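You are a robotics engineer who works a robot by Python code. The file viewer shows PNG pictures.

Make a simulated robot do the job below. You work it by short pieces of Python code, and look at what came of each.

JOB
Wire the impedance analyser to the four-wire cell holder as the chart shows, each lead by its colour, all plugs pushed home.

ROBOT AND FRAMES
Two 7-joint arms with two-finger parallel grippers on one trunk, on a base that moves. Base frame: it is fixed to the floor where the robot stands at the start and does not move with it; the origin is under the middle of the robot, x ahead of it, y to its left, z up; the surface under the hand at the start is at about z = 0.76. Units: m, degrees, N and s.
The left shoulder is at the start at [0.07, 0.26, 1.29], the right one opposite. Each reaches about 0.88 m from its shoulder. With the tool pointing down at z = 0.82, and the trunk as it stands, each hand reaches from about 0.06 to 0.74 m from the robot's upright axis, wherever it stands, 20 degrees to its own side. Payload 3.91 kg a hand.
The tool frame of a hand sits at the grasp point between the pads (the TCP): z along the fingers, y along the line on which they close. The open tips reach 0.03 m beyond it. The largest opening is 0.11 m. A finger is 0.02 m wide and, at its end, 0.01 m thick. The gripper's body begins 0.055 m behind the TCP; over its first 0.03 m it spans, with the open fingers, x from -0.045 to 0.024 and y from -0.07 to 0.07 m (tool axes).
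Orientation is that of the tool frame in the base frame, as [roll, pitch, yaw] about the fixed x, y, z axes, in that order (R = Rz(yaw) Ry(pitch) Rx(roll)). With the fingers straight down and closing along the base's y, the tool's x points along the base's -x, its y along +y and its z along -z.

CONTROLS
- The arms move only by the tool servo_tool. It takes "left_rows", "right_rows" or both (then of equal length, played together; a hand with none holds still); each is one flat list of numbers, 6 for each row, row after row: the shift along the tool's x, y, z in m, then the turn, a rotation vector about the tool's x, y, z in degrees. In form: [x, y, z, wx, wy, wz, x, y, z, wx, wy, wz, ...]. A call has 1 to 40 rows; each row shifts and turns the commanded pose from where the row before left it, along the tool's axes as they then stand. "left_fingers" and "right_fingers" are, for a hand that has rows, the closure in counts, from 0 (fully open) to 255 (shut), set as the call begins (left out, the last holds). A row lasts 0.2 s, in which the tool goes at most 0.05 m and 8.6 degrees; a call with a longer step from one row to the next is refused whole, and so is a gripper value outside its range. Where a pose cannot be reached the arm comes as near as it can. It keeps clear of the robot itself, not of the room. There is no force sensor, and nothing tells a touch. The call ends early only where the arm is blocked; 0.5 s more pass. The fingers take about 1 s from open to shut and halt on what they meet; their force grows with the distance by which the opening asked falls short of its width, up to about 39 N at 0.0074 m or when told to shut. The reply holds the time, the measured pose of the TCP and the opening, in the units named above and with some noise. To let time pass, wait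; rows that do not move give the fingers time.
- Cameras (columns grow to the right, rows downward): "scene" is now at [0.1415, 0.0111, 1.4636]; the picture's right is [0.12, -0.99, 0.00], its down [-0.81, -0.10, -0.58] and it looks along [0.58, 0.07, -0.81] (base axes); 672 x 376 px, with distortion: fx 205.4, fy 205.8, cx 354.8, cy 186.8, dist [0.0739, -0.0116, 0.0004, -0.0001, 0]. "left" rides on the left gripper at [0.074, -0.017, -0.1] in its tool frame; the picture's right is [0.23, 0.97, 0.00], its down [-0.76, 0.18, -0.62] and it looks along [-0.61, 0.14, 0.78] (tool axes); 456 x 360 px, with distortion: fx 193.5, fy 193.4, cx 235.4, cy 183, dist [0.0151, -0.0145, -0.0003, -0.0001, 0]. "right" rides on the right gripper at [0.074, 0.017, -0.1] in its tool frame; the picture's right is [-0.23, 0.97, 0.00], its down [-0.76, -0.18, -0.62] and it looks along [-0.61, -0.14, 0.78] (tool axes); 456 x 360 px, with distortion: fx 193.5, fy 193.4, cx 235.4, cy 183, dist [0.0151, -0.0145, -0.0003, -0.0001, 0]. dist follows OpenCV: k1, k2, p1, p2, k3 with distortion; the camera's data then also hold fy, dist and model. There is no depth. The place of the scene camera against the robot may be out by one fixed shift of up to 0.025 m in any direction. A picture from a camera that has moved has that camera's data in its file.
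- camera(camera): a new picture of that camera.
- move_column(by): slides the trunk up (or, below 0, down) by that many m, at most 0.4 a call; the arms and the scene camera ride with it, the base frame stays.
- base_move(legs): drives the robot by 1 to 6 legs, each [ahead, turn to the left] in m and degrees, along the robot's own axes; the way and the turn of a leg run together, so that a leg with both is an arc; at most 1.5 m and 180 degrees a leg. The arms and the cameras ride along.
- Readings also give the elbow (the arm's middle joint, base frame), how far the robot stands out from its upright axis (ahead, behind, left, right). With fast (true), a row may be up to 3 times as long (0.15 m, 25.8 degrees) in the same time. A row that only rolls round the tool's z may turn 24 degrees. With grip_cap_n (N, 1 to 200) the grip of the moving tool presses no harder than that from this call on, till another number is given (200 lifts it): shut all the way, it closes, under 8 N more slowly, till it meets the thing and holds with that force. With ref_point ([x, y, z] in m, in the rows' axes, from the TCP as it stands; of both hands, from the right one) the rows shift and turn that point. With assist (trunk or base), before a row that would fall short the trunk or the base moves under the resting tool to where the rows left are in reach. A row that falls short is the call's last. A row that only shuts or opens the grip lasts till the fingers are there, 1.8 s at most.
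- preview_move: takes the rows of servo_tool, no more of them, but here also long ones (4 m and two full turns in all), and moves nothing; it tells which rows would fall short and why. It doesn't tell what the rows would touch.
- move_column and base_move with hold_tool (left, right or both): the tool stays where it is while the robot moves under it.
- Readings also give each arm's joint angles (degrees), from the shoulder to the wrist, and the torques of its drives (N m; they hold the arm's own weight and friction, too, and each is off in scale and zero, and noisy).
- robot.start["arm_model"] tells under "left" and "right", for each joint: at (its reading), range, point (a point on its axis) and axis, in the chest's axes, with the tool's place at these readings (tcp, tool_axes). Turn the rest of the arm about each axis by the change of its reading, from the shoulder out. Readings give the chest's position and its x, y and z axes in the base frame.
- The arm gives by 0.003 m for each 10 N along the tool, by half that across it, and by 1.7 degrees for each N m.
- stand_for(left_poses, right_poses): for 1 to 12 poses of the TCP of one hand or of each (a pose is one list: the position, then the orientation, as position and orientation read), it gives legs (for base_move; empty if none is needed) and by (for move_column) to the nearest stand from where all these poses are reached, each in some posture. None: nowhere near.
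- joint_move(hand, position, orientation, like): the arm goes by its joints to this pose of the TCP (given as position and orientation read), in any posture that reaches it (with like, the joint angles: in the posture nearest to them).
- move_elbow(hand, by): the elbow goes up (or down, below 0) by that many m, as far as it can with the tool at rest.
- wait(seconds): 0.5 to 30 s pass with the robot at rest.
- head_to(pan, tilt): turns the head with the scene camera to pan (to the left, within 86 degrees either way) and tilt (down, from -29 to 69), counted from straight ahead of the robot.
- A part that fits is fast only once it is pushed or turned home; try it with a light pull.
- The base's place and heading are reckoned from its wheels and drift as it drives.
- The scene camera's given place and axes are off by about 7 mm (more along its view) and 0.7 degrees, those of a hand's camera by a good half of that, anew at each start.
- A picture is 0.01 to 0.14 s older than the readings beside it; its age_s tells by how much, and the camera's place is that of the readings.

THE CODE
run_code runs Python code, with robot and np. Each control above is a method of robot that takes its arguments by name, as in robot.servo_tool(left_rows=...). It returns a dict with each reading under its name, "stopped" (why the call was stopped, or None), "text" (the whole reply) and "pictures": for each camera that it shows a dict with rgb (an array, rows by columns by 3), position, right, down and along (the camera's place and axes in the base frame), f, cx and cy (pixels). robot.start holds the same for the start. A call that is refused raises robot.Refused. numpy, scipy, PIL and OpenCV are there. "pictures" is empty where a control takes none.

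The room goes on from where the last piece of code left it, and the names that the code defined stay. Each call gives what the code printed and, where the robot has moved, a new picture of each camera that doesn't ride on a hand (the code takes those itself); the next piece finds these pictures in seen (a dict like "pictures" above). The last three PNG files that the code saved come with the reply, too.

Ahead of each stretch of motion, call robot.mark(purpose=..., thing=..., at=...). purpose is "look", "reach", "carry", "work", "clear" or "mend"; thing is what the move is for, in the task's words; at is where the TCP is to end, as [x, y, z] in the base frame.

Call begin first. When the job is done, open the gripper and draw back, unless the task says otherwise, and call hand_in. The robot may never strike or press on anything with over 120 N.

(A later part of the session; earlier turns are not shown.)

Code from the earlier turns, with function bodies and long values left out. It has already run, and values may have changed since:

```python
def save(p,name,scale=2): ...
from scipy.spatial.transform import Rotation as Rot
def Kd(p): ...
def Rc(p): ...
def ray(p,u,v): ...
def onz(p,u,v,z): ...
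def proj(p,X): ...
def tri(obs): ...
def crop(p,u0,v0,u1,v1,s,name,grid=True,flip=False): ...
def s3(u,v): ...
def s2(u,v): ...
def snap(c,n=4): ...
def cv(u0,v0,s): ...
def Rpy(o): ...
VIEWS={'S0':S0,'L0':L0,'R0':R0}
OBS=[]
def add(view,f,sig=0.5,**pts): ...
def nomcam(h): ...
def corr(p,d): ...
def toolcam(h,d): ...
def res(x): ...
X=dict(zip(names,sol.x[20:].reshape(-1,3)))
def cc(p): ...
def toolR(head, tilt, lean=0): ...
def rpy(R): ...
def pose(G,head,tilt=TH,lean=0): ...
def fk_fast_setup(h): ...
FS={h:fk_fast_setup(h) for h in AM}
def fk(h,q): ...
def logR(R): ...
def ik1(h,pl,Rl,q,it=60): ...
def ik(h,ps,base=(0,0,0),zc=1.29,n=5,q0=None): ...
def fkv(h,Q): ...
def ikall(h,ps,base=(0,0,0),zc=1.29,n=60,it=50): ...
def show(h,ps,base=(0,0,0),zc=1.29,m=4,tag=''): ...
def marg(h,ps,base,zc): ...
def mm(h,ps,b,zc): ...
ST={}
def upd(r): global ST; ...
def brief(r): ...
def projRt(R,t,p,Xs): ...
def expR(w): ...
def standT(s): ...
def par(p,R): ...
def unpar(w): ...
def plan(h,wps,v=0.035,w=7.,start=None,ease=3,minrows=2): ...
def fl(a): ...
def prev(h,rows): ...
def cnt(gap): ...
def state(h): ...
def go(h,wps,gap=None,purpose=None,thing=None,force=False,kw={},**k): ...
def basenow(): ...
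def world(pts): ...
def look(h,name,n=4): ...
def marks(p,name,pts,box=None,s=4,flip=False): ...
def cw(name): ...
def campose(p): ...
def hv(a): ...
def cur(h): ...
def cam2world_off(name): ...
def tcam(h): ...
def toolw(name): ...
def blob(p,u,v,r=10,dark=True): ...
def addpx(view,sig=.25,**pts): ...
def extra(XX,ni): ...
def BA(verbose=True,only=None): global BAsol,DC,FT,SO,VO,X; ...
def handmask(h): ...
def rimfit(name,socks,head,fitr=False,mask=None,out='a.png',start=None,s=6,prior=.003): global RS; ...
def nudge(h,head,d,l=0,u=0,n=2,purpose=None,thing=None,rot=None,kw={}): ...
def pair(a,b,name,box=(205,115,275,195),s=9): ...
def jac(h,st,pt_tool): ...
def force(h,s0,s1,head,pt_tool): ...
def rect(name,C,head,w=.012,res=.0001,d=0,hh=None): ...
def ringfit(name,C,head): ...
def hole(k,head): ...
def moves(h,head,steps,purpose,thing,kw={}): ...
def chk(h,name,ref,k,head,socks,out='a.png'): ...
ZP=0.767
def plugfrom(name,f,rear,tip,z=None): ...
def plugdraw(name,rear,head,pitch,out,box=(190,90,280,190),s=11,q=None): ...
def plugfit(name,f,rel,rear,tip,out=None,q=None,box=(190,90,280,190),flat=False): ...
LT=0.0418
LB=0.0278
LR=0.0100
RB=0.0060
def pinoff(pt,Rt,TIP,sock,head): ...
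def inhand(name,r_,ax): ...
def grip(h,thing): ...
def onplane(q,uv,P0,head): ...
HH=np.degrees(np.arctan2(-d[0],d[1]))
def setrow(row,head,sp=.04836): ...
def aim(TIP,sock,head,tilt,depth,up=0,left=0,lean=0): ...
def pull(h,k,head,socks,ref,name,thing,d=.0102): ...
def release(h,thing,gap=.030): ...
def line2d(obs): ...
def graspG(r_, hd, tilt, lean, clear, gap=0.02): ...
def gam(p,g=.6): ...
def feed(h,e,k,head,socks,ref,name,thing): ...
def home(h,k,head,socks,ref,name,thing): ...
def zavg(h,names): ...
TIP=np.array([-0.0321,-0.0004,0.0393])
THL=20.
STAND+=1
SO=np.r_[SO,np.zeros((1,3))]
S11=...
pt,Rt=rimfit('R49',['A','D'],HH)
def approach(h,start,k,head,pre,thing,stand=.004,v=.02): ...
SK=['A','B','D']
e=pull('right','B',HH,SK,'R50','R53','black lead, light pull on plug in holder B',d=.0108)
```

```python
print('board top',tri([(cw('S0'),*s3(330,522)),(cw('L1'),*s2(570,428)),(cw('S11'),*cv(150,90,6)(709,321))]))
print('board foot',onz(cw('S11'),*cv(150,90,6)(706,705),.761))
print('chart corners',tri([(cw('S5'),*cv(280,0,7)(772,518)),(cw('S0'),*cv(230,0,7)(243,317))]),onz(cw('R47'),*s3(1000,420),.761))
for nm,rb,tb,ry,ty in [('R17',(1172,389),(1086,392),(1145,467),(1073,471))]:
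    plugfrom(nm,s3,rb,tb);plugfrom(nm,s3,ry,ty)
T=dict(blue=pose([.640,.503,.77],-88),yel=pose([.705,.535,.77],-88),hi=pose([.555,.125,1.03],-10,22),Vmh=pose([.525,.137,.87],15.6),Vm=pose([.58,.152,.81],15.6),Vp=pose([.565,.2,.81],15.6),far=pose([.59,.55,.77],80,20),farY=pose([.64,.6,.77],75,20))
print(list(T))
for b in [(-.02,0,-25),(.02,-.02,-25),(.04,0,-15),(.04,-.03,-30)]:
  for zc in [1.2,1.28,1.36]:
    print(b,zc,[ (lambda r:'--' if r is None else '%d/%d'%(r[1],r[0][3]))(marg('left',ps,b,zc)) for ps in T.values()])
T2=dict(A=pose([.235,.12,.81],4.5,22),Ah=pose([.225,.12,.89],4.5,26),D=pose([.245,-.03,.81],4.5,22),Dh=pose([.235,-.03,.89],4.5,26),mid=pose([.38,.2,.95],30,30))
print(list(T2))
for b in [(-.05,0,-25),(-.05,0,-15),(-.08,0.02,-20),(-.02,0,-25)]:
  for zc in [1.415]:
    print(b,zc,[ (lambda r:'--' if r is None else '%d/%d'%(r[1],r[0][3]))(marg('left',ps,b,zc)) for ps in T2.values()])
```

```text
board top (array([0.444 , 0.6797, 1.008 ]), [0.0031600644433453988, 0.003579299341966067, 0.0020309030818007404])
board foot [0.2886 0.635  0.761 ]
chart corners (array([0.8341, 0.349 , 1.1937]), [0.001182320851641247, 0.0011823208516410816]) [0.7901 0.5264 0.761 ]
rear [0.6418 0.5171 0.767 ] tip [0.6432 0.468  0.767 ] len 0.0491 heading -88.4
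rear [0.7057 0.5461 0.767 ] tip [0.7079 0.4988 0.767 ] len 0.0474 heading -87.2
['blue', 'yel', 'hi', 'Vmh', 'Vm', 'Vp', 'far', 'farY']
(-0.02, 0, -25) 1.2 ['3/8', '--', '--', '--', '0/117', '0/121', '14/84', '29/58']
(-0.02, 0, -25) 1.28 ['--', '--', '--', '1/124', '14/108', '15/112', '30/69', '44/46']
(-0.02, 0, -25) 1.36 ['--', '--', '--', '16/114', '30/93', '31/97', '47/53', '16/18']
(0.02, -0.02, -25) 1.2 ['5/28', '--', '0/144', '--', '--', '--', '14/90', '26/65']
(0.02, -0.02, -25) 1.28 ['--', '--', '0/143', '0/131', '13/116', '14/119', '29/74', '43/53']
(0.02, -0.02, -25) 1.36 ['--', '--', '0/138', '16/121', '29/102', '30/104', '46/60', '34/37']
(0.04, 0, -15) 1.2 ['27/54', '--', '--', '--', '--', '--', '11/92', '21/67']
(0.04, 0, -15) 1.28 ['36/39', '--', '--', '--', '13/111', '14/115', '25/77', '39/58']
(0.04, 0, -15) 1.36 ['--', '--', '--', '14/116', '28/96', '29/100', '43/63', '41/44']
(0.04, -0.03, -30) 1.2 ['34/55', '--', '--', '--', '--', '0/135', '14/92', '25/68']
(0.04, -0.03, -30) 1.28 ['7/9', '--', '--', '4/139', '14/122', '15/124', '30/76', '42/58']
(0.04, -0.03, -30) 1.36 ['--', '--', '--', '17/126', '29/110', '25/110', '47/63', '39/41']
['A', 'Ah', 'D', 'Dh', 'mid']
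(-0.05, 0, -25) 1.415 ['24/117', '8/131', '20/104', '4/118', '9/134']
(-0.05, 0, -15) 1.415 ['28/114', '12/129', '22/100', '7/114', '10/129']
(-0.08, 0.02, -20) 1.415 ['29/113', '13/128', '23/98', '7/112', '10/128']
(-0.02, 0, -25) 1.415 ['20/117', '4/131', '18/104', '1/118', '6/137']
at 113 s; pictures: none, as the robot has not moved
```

```python
def marg(h,ps,base,zc):
    Q,err,E=ikall(h,ps,base,zc,n=50,it=40);Q[:,6]=(Q[:,6]+180)%360-180;ok=(err<5e-4)&(abs(Q[:,6])<172)&(Q[:,2]<60)
    if not ok.any(): return None
    Q=Q[ok];E=E[ok];rg=FS[h][7];m=np.minimum(Q-rg[:,0],rg[:,1]-Q).min(1);i=m.argmax()
    return Q[i].round().astype(int).tolist(),int(m[i]),E[i].round(2).tolist()
for b in [(.05,.034,-20),(.05,.034,-10),(.06,.10,-20)]:
  for zc in [1.17,1.22,1.27]:
    print(b,zc,'yel',marg('left',pose([.705,.535,.77],-87,16),b,zc),'\n          lean',marg('left',pose([.705,.535,.77],-87,16,5),b,zc),'\n          blue',marg('left',pose([.641,.503,.77],-88,18),b,zc))
for b in [(.05,.034,-20),(.05,.034,-10)]:
    for k in ['hi','Vmh','Vm','far']:print(b,k,marg('left',T[k],b,1.40))
```

```text
(0.05, 0.034, -20) 1.17 yel ([87, 66, -127, 46, -54, 41, 13], 19, [0.49, 0.51, 1.14]) 
          lean ([85, 72, -117, 54, -53, 32, 13], 29, [0.46, 0.54, 1.14]) 
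          blue ([83, 80, -110, 72, -59, 24, 17], 25, [0.42, 0.57, 1.15])
(0.05, 0.034, -20) 1.22 yel ([69, 57, -110, 24, -62, 44, -1], 21, [0.51, 0.46, 1.13]) 
          lean ([66, 67, -97, 42, -56, 30, 4], 27, [0.47, 0.52, 1.14]) 
          blue ([79, 76, -118, 68, -46, 28, 21], 29, [0.43, 0.55, 1.18])
(0.05, 0.034, -20) 1.27 yel ([35, 40, 57, 28, -35, -89, -95], 26, [0.46, 0.44, 1.06]) 
          lean ([62, 62, -108, 36, -42, 39, 13], 34, [0.48, 0.49, 1.17]) 
          blue ([58, 71, -98, 59, -47, 27, 15], 37, [0.44, 0.54, 1.19])
(0.05, 0.034, -10) 1.17 yel ([80, 42, -130, 20, -60, 55, 6], 17, [0.49, 0.46, 1.1]) 
          lean ([84, 53, -118, 41, -56, 36, 10], 27, [0.46, 0.51, 1.13]) 
          blue ([88, 63, -119, 65, -56, 29, 20], 28, [0.42, 0.56, 1.15])
(0.05, 0.034, -10) 1.22 yel ([51, 27, 35, 31, 31, -95, -148], 20, [0.46, 0.42, 1.03]) 
          lean ([46, 34, 45, 28, -53, -87, -76], 25, [0.43, 0.47, 1.03]) 
          blue ([83, 59, -124, 61, -45, 32, 23], 22, [0.43, 0.55, 1.18])
(0.05, 0.034, -10) 1.27 yel ([54, 32, 38, 11, 9, -79, -131], 8, [0.46, 0.45, 1.11]) 
          lean ([44, 32, 43, 25, -30, -82, -98], 23, [0.43, 0.45, 1.06]) 
          blue ([68, 55, -105, 48, -52, 29, 12], 31, [0.43, 0.53, 1.17])
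(0.06, 0.1, -20) 1.17 yel ([88, 70, -119, 65, -56, 27, 23], 28, [0.48, 0.59, 1.15]) 
          lean ([90, 74, -119, 72, -50, 21, 25], 27, [0.46, 0.61, 1.15]) 
          blue ([90, 80, -118, 86, -53, 17, 30], 28, [0.43, 0.63, 1.16])
(0.06, 0.1, -20) 1.22 yel ([81, 67, -121, 60, -46, 30, 26], 25, [0.49, 0.58, 1.18]) 
          lean ([65, 71, -93, 64, -53, 18, 18], 31, [0.46, 0.6, 1.16]) 
          blue ([74, 77, -108, 81, -47, 17, 29], 36, [0.44, 0.62, 1.18])
(0.06, 0.1, -20) 1.27 yel ([64, 62, -101, 48, -51, 28, 16], 33, [0.49, 0.56, 1.17]) 
          lean ([62, 67, -100, 58, -43, 22, 20], 40, [0.47, 0.58, 1.18]) 
          blue ([58, 73, -96, 74, -45, 17, 25], 39, [0.45, 0.61, 1.19])
(0.05, 0.034, -20) hi ([98, 30, -129, 132, -65, -38, -162], 9, [0.58, 0.3, 1.43])
(0.05, 0.034, -20) Vmh ([-2, 19, -25, 113, 0, -95, 63], 20, [0.26, 0.35, 1.04])
(0.05, 0.034, -20) Vm ([7, 21, -20, 93, -43, -79, 100], 35, [0.32, 0.35, 1.05])
(0.05, 0.034, -20) far ([-1, 32, 20, 64, -28, -68, 105], 46, [0.3, 0.44, 1.08])
(0.05, 0.034, -10) hi ([107, 11, -143, 123, -43, -31, -169], 3, [0.53, 0.27, 1.49])
(0.05, 0.034, -10) Vmh ([7, 14, -33, 105, -3, -94, 63], 20, [0.24, 0.34, 1.03])
(0.05, 0.034, -10) Vm ([19, 17, -34, 84, -45, -77, 102], 38, [0.32, 0.35, 1.06])
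(0.05, 0.034, -10) far ([14, 34, -4, 56, -34, -65, 117], 50, [0.31, 0.47, 1.1])
at 113 s; pictures: none, as the robot has not moved
```

```python
p0=par(*cur('right'));b,z=basenow();Rb=Rot.from_euler('z',b[2],degrees=True).as_matrix();Pk=Rb@[.25,-.33,0]+[b[0],b[1],.94];print(Pk)
ok=go('right',[[p0[0]-.010,p0[1]+.002,.85,p0[3],21],[.25,.05,.895,8,27],[.29,-.08,.93,18,33],[*Pk,25,35]],purpose='clear',thing='black lead, plug in holder B',v=.04,w=7)
if ok:
    robot.mark(purpose='reach',thing='blue lead, near plug',at=[.635,.103,1.066])
    r=upd(robot.base_move(legs=[[0.108,0],[0,-45]]));STAND+=1;SO=np.r_[SO,np.zeros((1,3))];print(r['stopped'],r['robot x, y, heading'])
    r=upd(robot.move_column(by=-0.155));state('left');state('right')
    S12=look('scene','S12');L5=look('left','L5')
    marks(S12,'a.png',X,(100,100,440,376),4);marks(L5,'b.png',X,(0,0,456,260),3)
```

```text
[ 0.3161 -0.2047  0.94  ]
NOT MOVED right hand would fall short: row 11, 12 (row 11: joint 5, 7 at its end (1 is at the shoulder); short by 0.027 m and 1.0 degrees; another posture of the arm reaches the last pose; with assist the robot looks for a place from which the rows are in reach)
at 113 s; pictures: scene
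```

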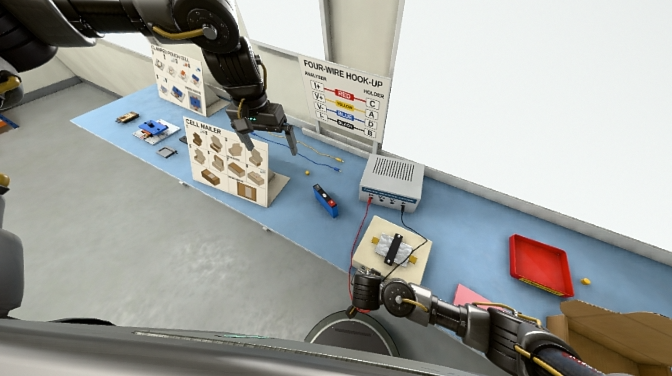

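```python
ok=False
for (px,py,pz,hd_,tl) in [(.27,-.33,.92,10,38),(.28,-.33,.91,0,35),(.29,-.33,.92,25,45),(.29,-.33,.90,-15,30)]:
    Pk=Rb@[px,py,0]+[b[0],b[1],pz]
    wp=[[p0[0]-.010,p0[1]+.002,.85,p0[3],21],[.25,.05,.89,p0[3],27],[.295,-.08,.91,(hd_+4)/2,(tl+27)/2],[*Pk,hd_,tl]]
    rows,Q=plan('right',wp,v=.04,w=7);t=prev('right',rows);print(Pk,t)
    if 'every' in t: ok=True;break
if ok:
    go('right',wp,purpose='clear',thing='black lead, plug in holder B',v=.04,w=7)
    robot.mark(purpose='reach',thing='blue lead, near plug',at=[.635,.103,1.066])
    r=upd(robot.base_move(legs=[[0.108,0],[0,-45]]));STAND+=1;SO=np.r_[SO,np.zeros((1,3))];print(r['stopped'],r['robot x, y, heading']);state('right')
```

```text
[ 0.3342 -0.1963  0.92  ] right hand would fall short: row 10, 11 (row 10: joint 7 at its end (1 is at the shoulder); short by 0.013 m and 1.0 degrees; another posture of the arm reaches the last pose; with assist the robot looks for a place from which the rows are in reach)
[ 0.3433 -0.1921  0.91  ] every row is in reach
11 rows
right G [ 0.3429 -0.1902  0.9102 -0.0913 34.879   0.184 ] gap 0.0238 q [37.9, 51.2, -105.3, 131.0, -47.9, -95.4, 169.8] elbow [0.3782, -0.4031, 1.2057] chest z 1.4155 stopped None t 115.8
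None [0.0473, 0.0351, -20.3]
right G [  0.1947  -0.3719   0.908  -45.2841  34.9449   0.2105] gap 0.0238 q [37.9, 51.1, -105.4, 130.9, -48.3, -95.4, 170.1] elbow [0.0695, -0.5464, 1.2043] chest z 1.4157 stopped None t 119.6
at 120 s; pictures: scene
```

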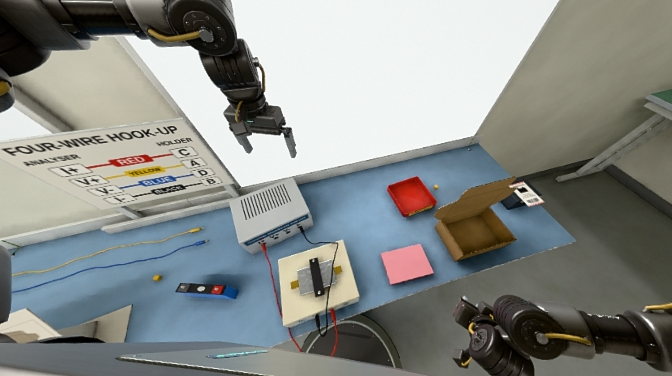

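```python
r=upd(robot.move_column(by=-0.15));state('left');state('right')
S12=look('scene','S12');L5=look('left','L5')
marks(S12,'a.png',X,(100,150,440,376),4);marks(L5,'b.png',X,(0,0,456,260),3)
```

```text
left G [  0.6311   0.0992   1.0472 -20.382   -0.0425  -0.0628] gap 0.1098 q [107.3, 35.2, -104.0, 102.3, -83.2, 13.0, 156.2] elbow [0.5637, 0.3264, 1.3556] chest z 1.2657 stopped None t 122.0
right G [  0.1953  -0.3721   0.758  -45.2602  34.9428   0.1773] gap 0.0238 q [37.8, 51.1, -105.3, 130.9, -48.3, -95.3, 170.1] elbow [0.0692, -0.5451, 1.0549] chest z 1.2657 stopped None t 122.0
at 122 s; pictures: scene, a.png, b.png
```

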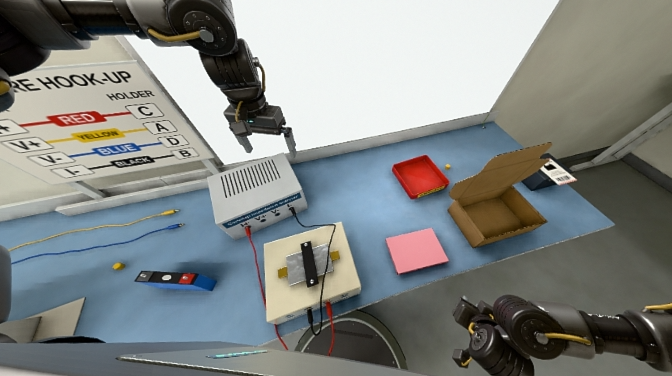

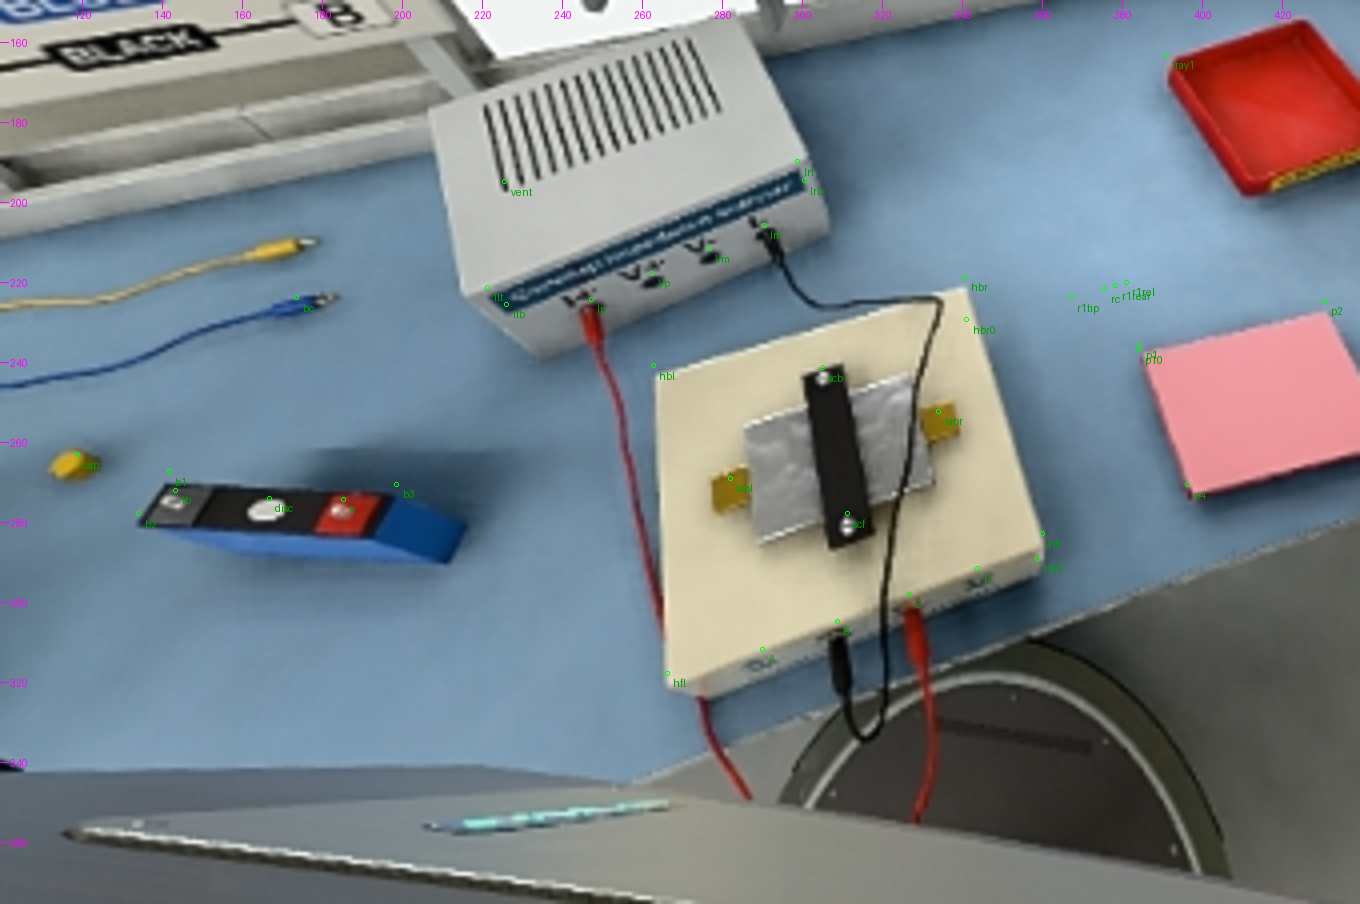

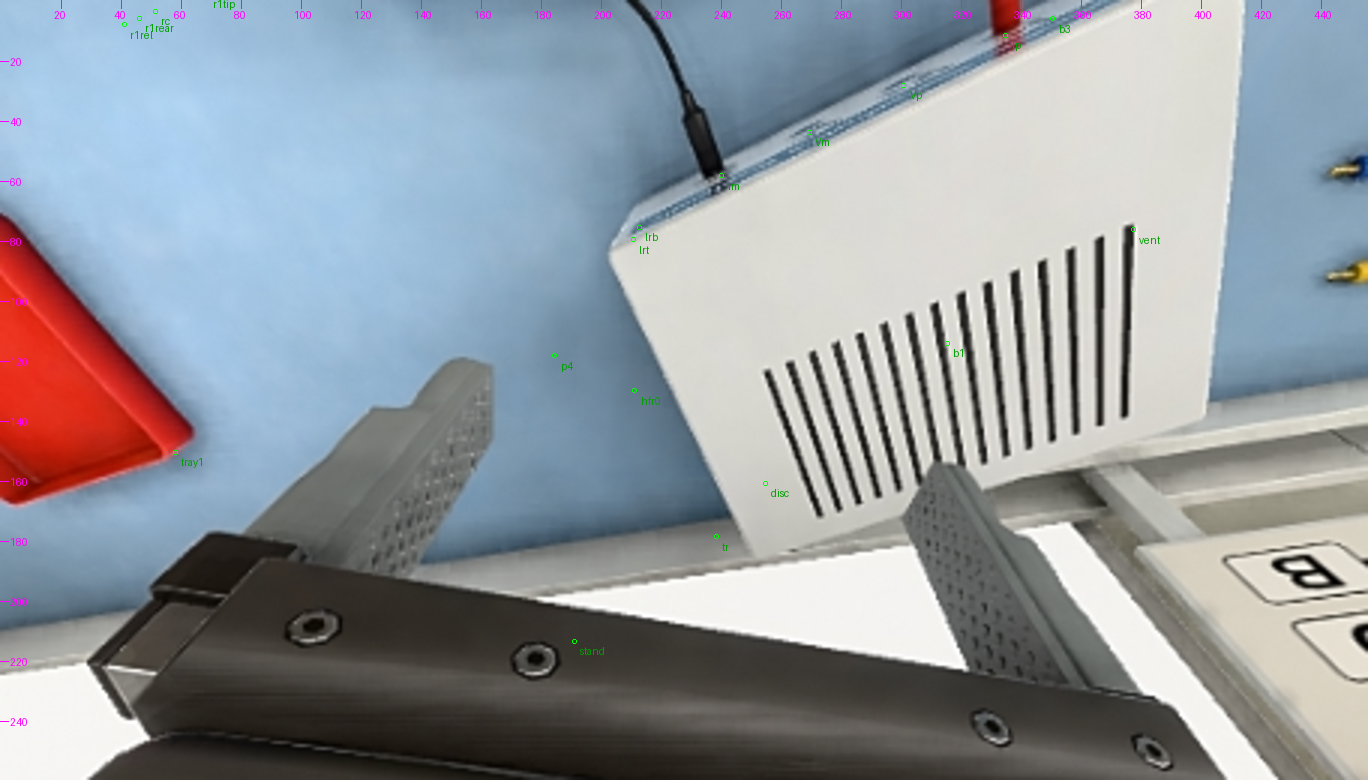

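```python
print([(k,v.get('stand'),v.get('cam')) for k,v in VIEWS.items()])
from collections import Counter
print(Counter(o[0] for o in OBS))
save(gam(S12,.8),'a.png',2);save(gam(L5,.8),'b.png',3)
```

```text
[('S0', 0, 'scene'), ('L0', 0, 'left'), ('R0', 0, 'right'), ('S1', 1, 'scene'), ('L1', 1, 'left'), ('R1', 1, 'right'), ('R2', 1, 'right'), ('S2', 1, 'scene'), ('R3', 1, 'right'), ('R4', 1, 'right'), ('R5', 1, 'right'), ('R6', 1, 'right'), ('R7', 1, 'right'), ('R8', 1, 'right'), ('R9', 1, 'right'), ('R10', 1, 'right'), ('R11', 1, 'right'), ('R12', 1, 'right'), ('R13', 1, 'right'), ('R14', 1, 'right'), ('R15', 1, 'right'), ('R16', 1, 'right'), ('S3', 1, 'scene'), ('R17', 1, 'right'), ('R18', 1, 'right'), ('S4', 1, 'scene'), ('R19', 1, 'right'), ('R20', 1, 'right'), ('R21', 1, 'right'), ('R22', 1, 'right'), ('R23', 1, 'right'), ('R24', 1, 'right'), ('R25', 1, 'right'), ('R26', 1, 'right'), ('S5', 1, 'scene'), ('S6', 2, 'scene'), ('R27', 2, 'right'), ('L2', 2, 'left'), ('R28', 2, 'right'), ('R29', 2, 'right'), ('R30', 2, 'right'), ('R31', 2, 'right'), ('R32', 2, 'right'), ('R33', 2, 'right'), ('R34', 2, 'right'), ('R35', 2, 'right'), ('R36', 2, 'right'), ('R37', 2, 'right'), ('R38', 2, 'right'), ('R39', 2, 'right'), ('R40', 2, 'right'), ('R41', 2, 'right'), ('S7', 2, 'scene'), ('R42', 2, 'right'), ('R43', 2, 'right'), ('R44', 2, 'right'), ('R45', 2, 'right'), ('S8', 3, 'scene'), ('R46', 3, 'right'), ('S9', 3, 'scene'), ('R47', 3, 'right'), ('L3', 3, 'left'), ('S10', 3, 'scene'), ('R48', 3, 'right'), ('L4', 3, 'left'), ('S11', 3, 'scene'), ('R49', 3, 'right'), ('R50', 3, 'right'), ('R51', 3, 'right'), ('R52', 3, 'right'), ('R53', 3, 'right'), ('R54', 3, 'right'), ('S12', 4, 'scene'), ('L5', 4, 'left')]
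Counter({'S0': 37, 'R1': 27, 'S1': 20, 'R0': 19, 'L0': 18, 'L1': 18, 'R2': 11, 'S2': 10, 'R3': 7, 'R21': 7, 'R6': 6, 'R4': 3})
at 122 s; pictures: a.png, b.png
```

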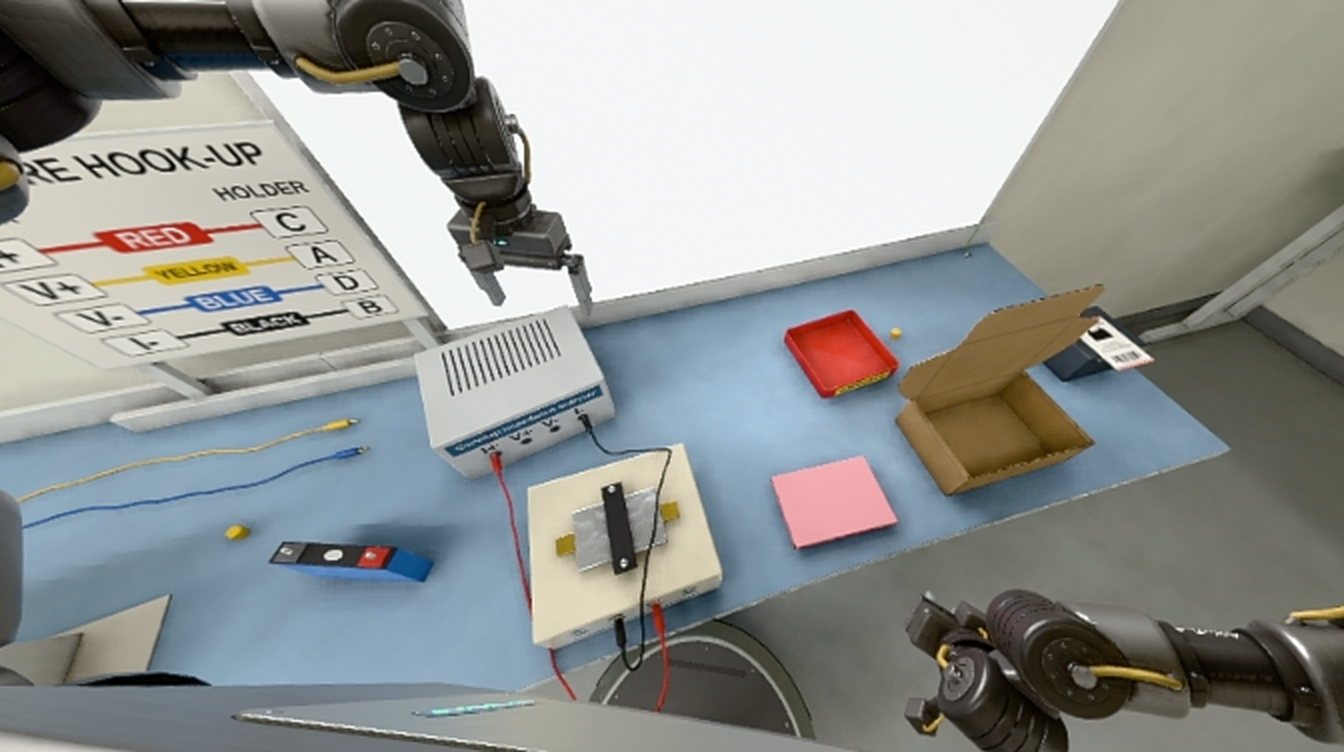

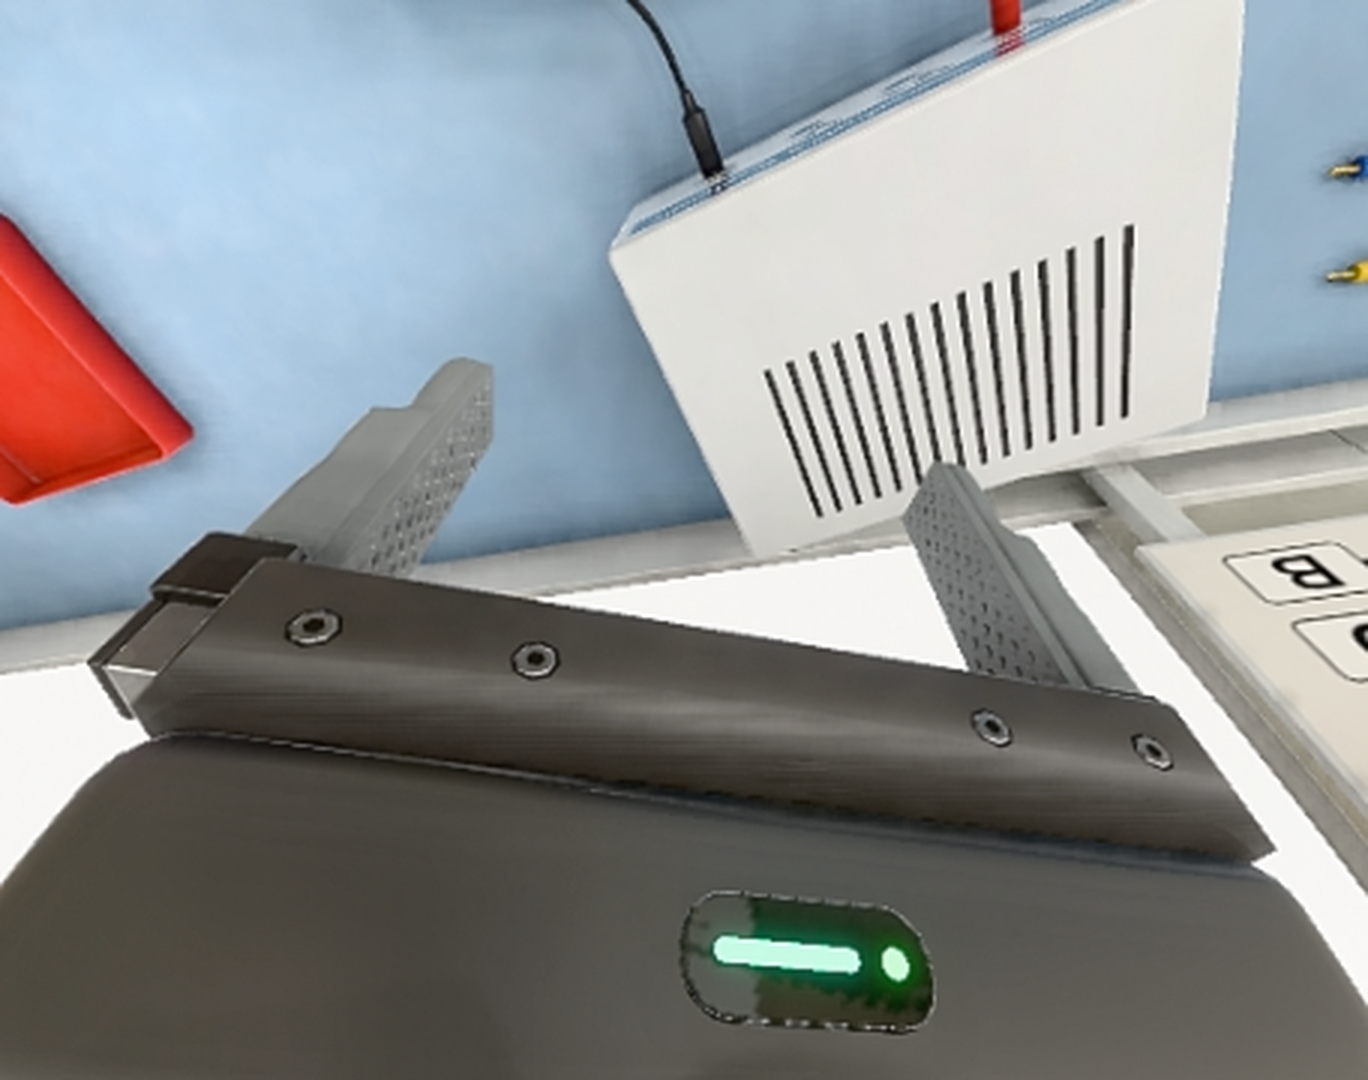

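```python
h='left'
print(par(*cur(h)))
wp=[[0.63,0.36,0.99,-62,10,0],[0.641,0.505,0.86,-88,17,0]]
rows,Q=plan(h,wp,v=.04,w=7.5);print(len(rows));print(prev(h,rows))
rows,Q=plan(h,wp+[[0.641,0.505,0.77,-88,17,0]],v=.04,w=7.5);print(len(rows));print(prev(h,rows))
b,zc=basenow();print(b,zc)
for w in wp+[[0.641,0.505,0.77,-88,17,0]]: show(h,pose(w[:3],w[3],w[4]),b,zc,m=5)
```

```text
[  0.6311   0.0992   1.0472 -20.382   -0.0425  -0.0628]
14
every row is in reach
17
every row is in reach
(0.0463, 0.0335, np.float64(-20.285129354645388)) 1.2657
 left (0.0463, 0.0335, np.float64(-20.285129354645388)) 1.2657 34
     [ 86  78 -83 107 -84   3  77] [0.43 0.56 1.26]
     [ 86  78 -83 107 -84   3  77] [0.43 0.56 1.26]
     [ 113   77 -117  108  -75    5   79] [0.43 0.56 1.3 ]
     [102   5 103 107  82   3 117] [0.57 0.18 1.34]
     [-40 147 -26 112   4  16  99] [0.48 0.38 1.48]
 left (0.0463, 0.0335, np.float64(-20.285129354645388)) 1.2657 31
     [ 30  73 -30  61 -84   3   1] [0.41 0.56 1.17]
     [ 43  77 -55  65 -74  13   7] [0.41 0.56 1.2 ]
     [ 58  79 -77  68 -67  18  11] [0.41 0.57 1.22]
     [ 72  80 -96  69 -62  22  14] [0.42 0.56 1.23]
     [-66 125 -23  77  20  35  64] [0.5  0.48 1.33]
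 left (0.0463, 0.0335, np.float64(-20.285129354645388)) 1.2657 42
     [  25   23   57   66   12 -108  221] [0.41 0.36 0.97]
     [  34   32   36   40   81 -108  164] [0.46 0.39 1.02]
     [ 68  39 123  41  80  -5 116] [0.53 0.41 1.15]
     [ 57  72 -95  58 -49  26  14] [0.44 0.54 1.18]
     [  84   68 -147   65  -19   34   37] [0.46 0.52 1.22]
at 122 s; pictures: scene
```

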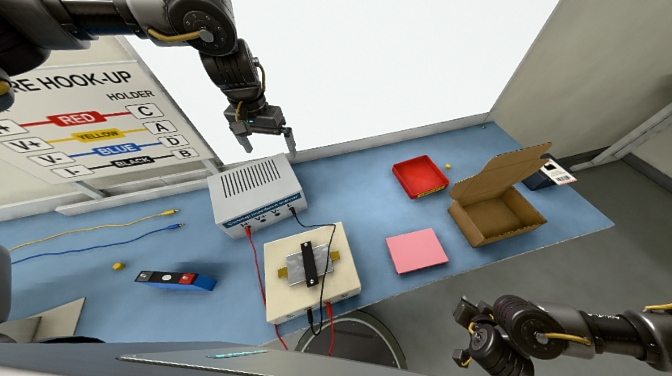

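```python
go(h,[[0.63,0.36,0.99,-62,10,0],[0.641,0.507,0.835,-88,17,0]],gap=.03,purpose='reach',thing='blue lead, near plug',v=.04,w=7.5)
L6=look(h,'L6');save(gam(L6,.8),'a.png',3)
crop(L6,190,60,290,190,9,'b.png')
```

```text
15 rows
left G [  0.6413   0.5074   0.8339 -87.8337  16.8731   0.0719] gap 0.0307 q [90.7, 76.9, -129.6, 70.3, -46.3, 28.2, 22.3] elbow [0.4305, 0.558, 1.244] chest z 1.2615 stopped None t 125.5
at 126 s; pictures: scene, a.png, b.png
```

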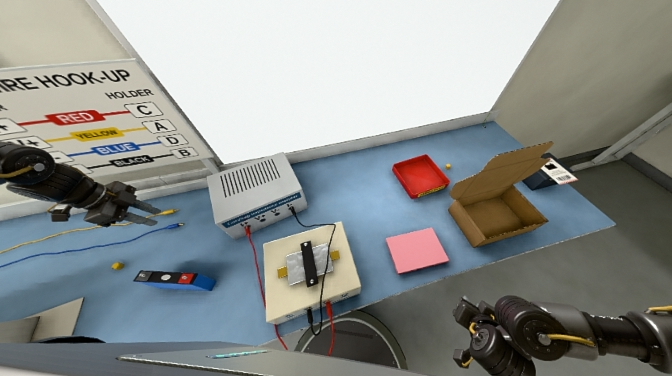

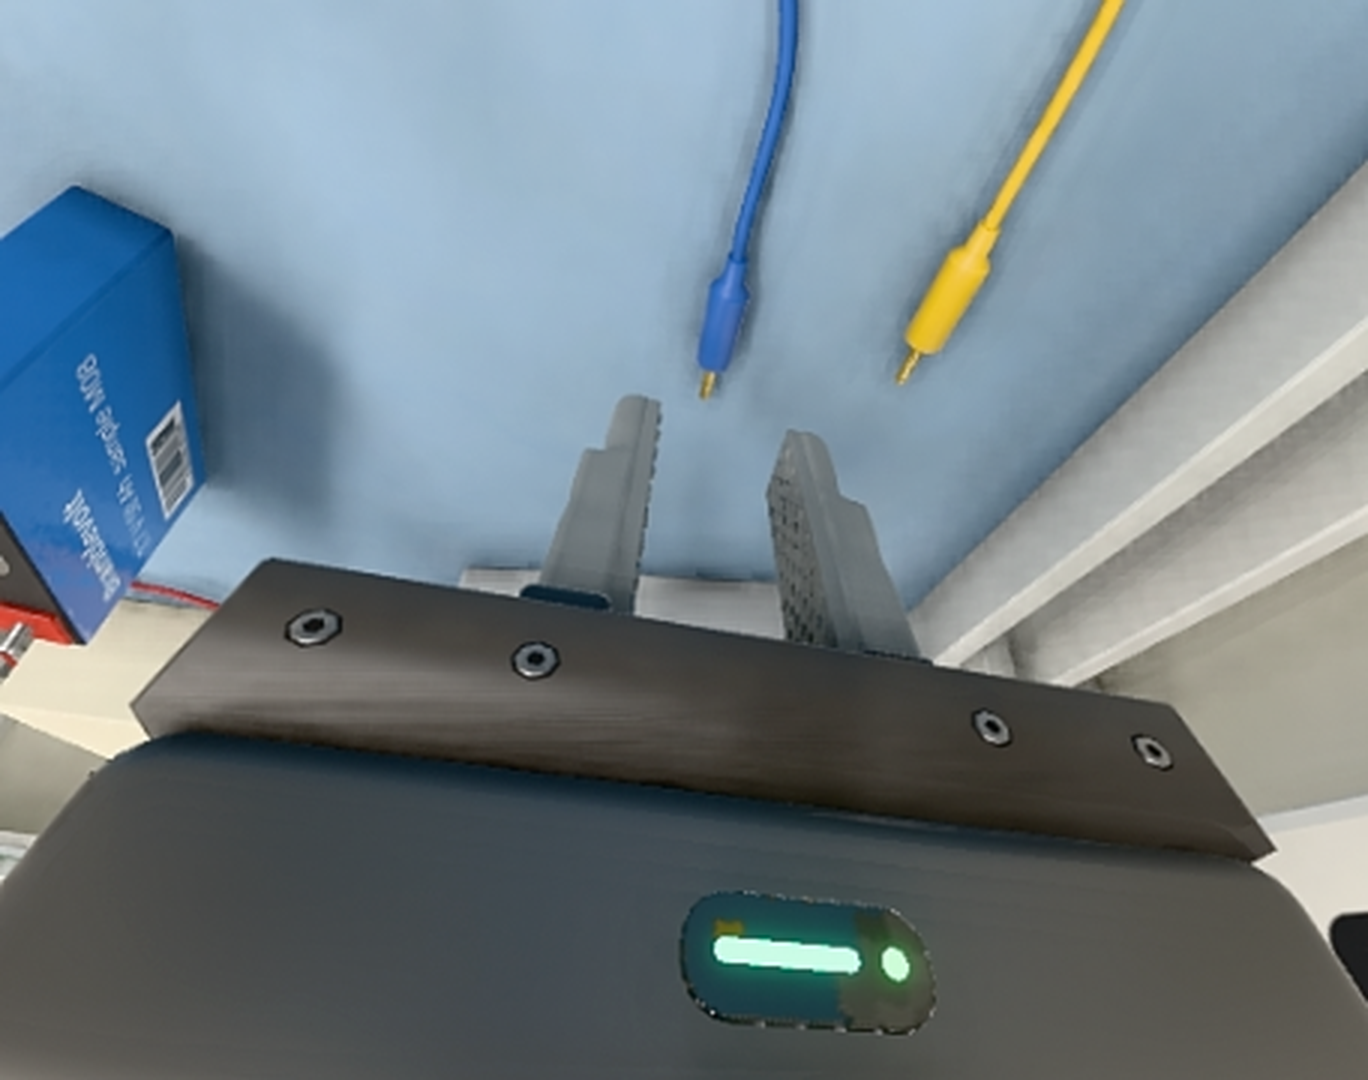

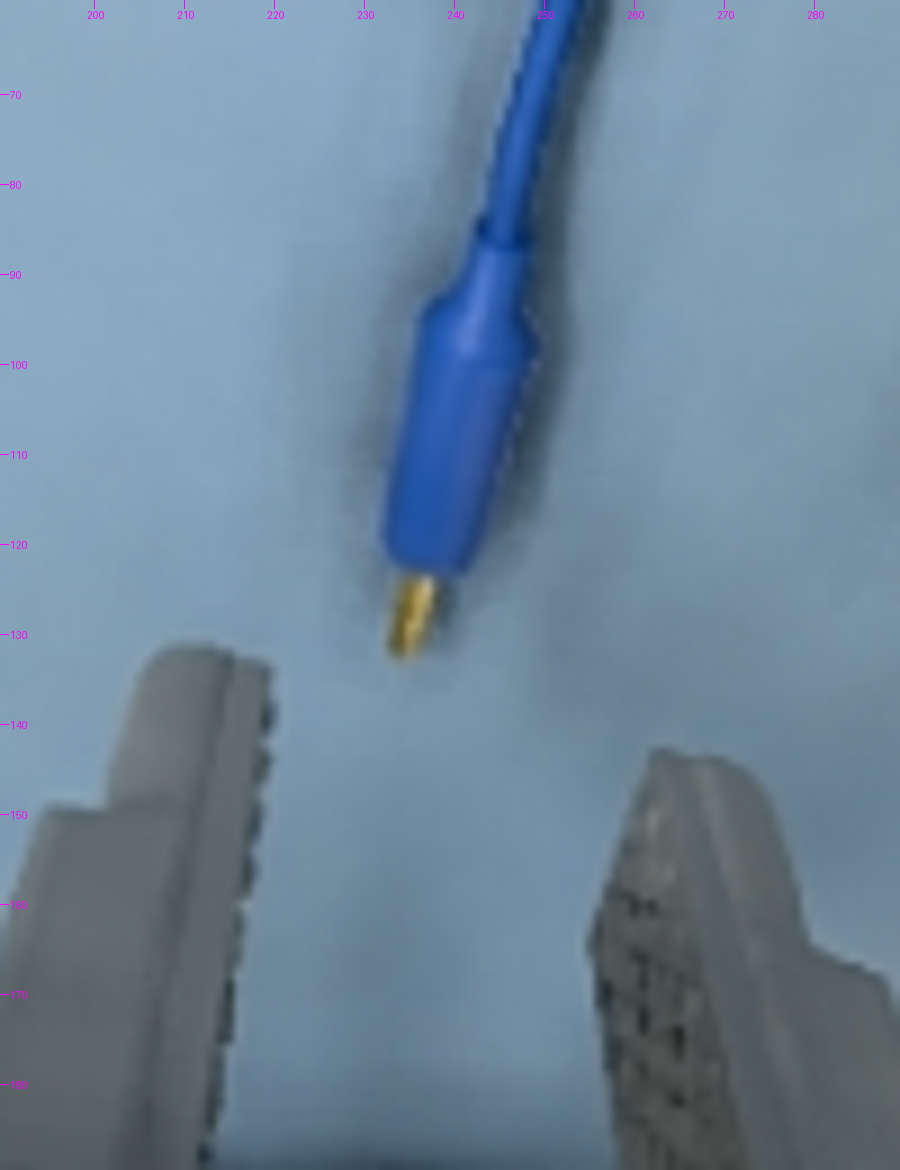

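```python
f=cv(190,60,9)
r_,ax,hd,ph=plugfit('L6',f,(503,232),(478,328),(404,643),out='a.png',box=(200,70,290,160))
plugfrom('L6',f,(478,328),(404,643))
crop(L5,426,40,456,110,14,'b.png')
crop(L6,285,60,345,135,12,'c.png')
c=tcam('left')
for sx,sy in[(1,-1),(1,1),(-1,1),(-1,-1)]:
    uv=projRt(Rc(c),c['position'],L6,np.array([[sx*FT[0],sy*.0307/2,FT[1]]]))[0];print(sx,sy,uv,(uv-[190,60]+.5)*9)
print(FT,ZP,LT,LB,LR,RB)
```

```text
rear [0.6401 0.5114 0.767 ] heading -86.5 pitch 0.6 res [-0.1  0.1  0.2 -0.1 -0.   0. ]
rear [0.64   0.5113 0.767 ] tip [0.6427 0.4694 0.767 ] len 0.042 heading -86.3
1 -1 [220.7195 133.768 ] [280.9756 668.4122]
1 1 [261.5775 142.5824] [648.6975 747.7418]
-1 1 [254.1913 163.9231] [582.2213 939.8077]
-1 -1 [216.3635 156.3896] [241.7716 872.0068]
[0.0097 0.0279] 0.767 0.0418 0.0278 0.01 0.006
at 126 s; pictures: a.png, b.png, c.png
```

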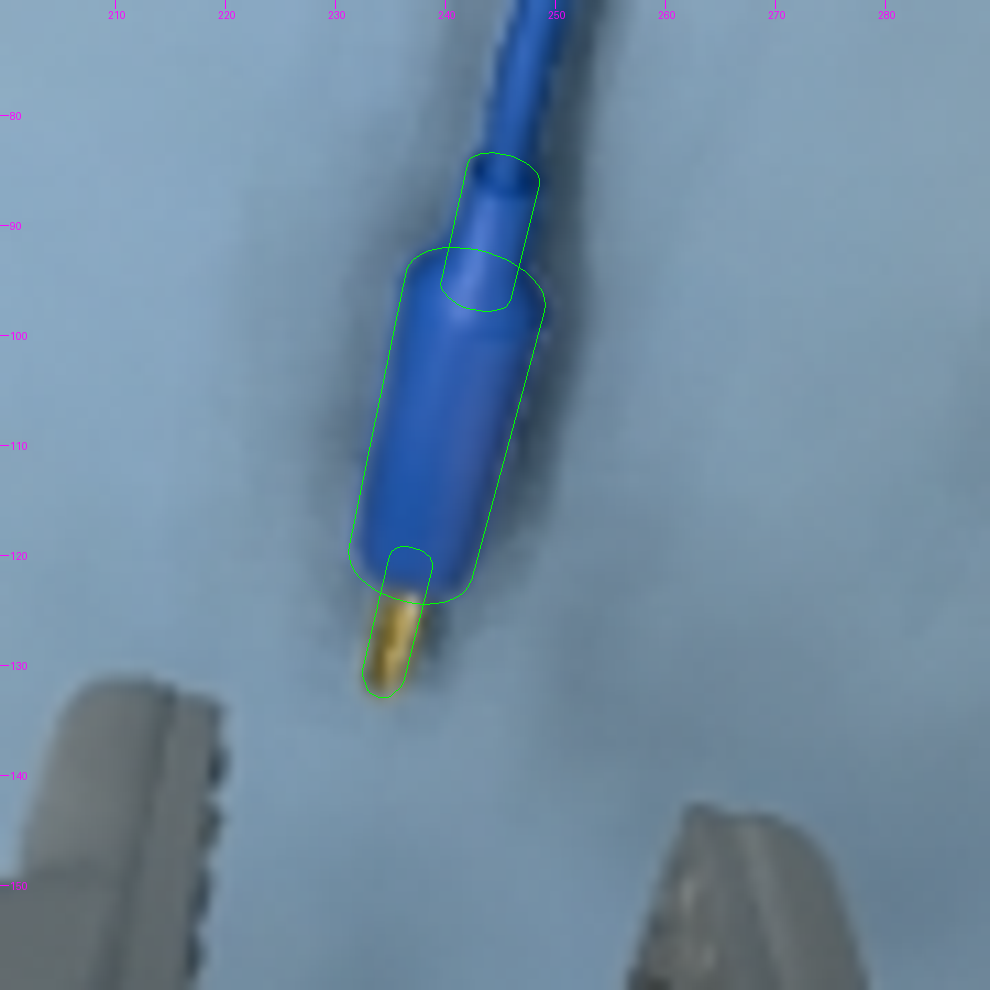

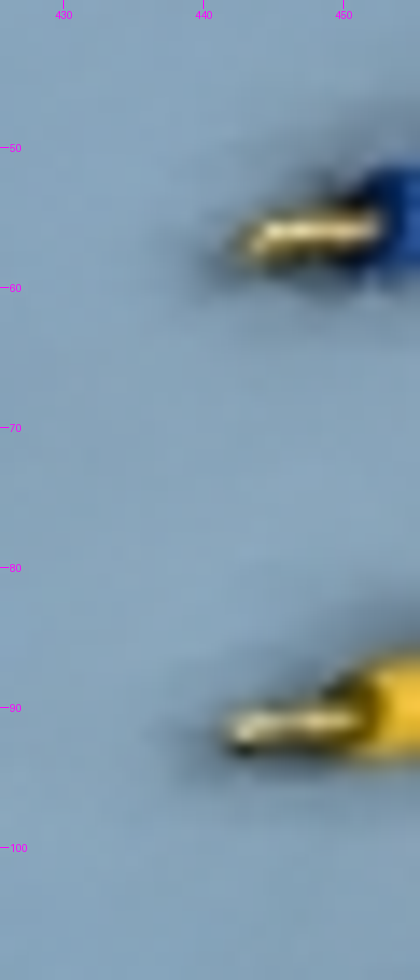

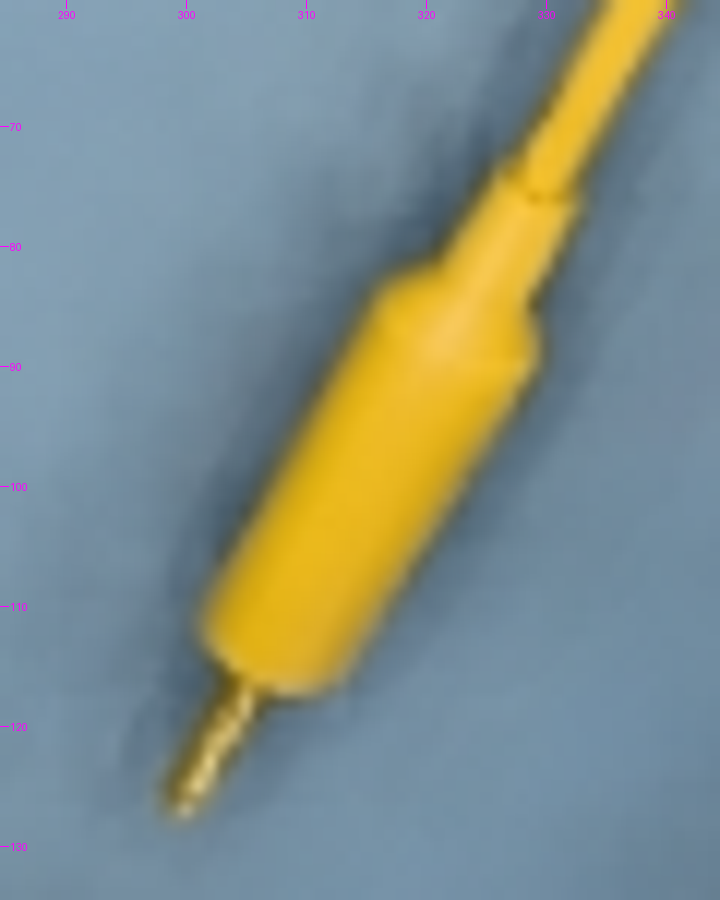

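```python
g=cv(285,60,12)
print(tri([(cw('L5'),443.7,56.8),(cw('L6'),*f(404,643))]))
print(tri([(cw('L5'),443.0,91.8),(cw('L6'),*g(184,798))]))
ry,axy,hdy,phy=plugfit('L6',g,(542,180),(458,330),(184,798),out='a.png',box=(280,60,350,135))
print(np.array(ST['left_position']),ST['left_orientation'],cur(h)[0],rpy(cur(h)[1]))
print(graspG(r_,hd,17,0,.0015))
print(zavg(h,['L5','L6']))
```

```text
(array([0.644 , 0.4671, 0.7645]), [0.0009790033165288131, 0.0009790033165286672])
(array([0.7078, 0.4949, 0.7646]), [0.0003177536536756734, 0.000317753653675405])
rear [0.7034 0.5393 0.767 ] heading -87.3 pitch 2.1 res [-0.1  0.3  0.1 -0.4 -0.   0.1]
[0.6408 0.5159 0.8566] [180.0, 16.9, 92.1] [0.6411 0.5144 0.8569] [np.float64(179.9249033087738), np.float64(16.873040515736232), np.float64(92.14450501435664)]
(array([0.6407, 0.5019, 0.7691]), np.float64(0.0021125615011116095))
[1.0472 1.0462 0.8339 0.8336]
at 126 s; pictures: a.png
```

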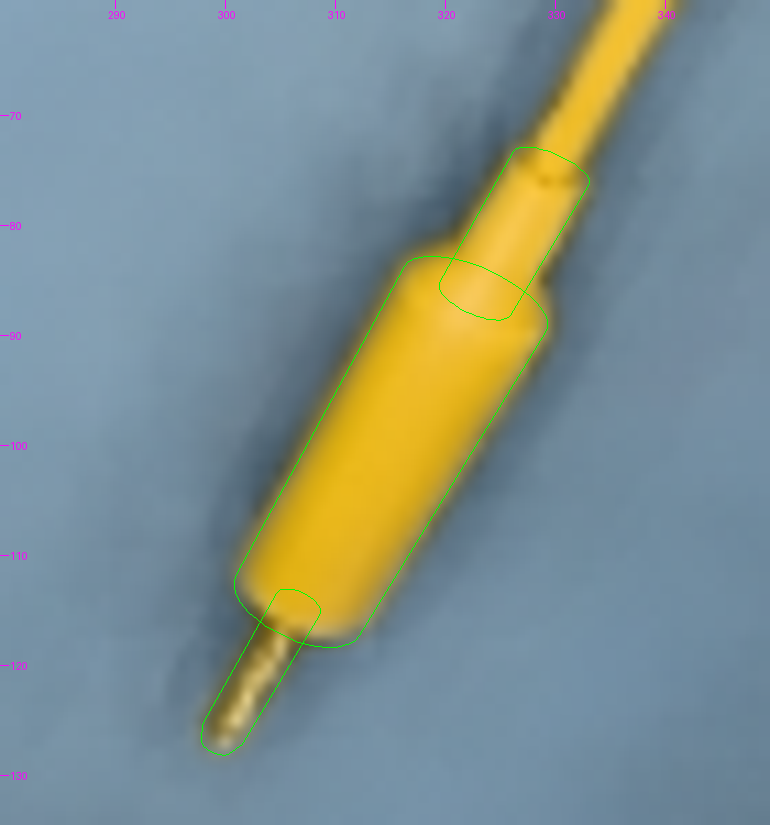

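```python
Gb=r_+.0095*hv(-86.5)
go(h,[[Gb[0],Gb[1],0.7703,-86.5,18,0]],purpose='reach',thing='blue lead, near plug',v=.02)
L7=look(h,'L7');crop(L7,195,90,285,190,11,'a.png');force(h,L6['st'],ST,-86.5,[0,0,.028]);print(zavg(h,['L7']))
plugdraw('L7',r_,hd,0,'b.png',box=(195,90,285,190))
```

```text
6 rows
left G [  0.6389   0.5016   0.7697 -86.6279  18.147   -0.1465] gap 0.0307 q [75.4, 71.9, -126.9, 64.4, -32.1, 31.6, 28.4] elbow [0.4461, 0.5375, 1.2096] chest z 1.2615 stopped None t 127.1
hand pushes with (fwd,left,up) N [-3.  -0.3  8.4] resid [-1.15  4.55 -0.68  1.22  0.26 -0.02  0.04]
[0.7697 0.7699]
at 127 s; pictures: scene, a.png, b.png
```

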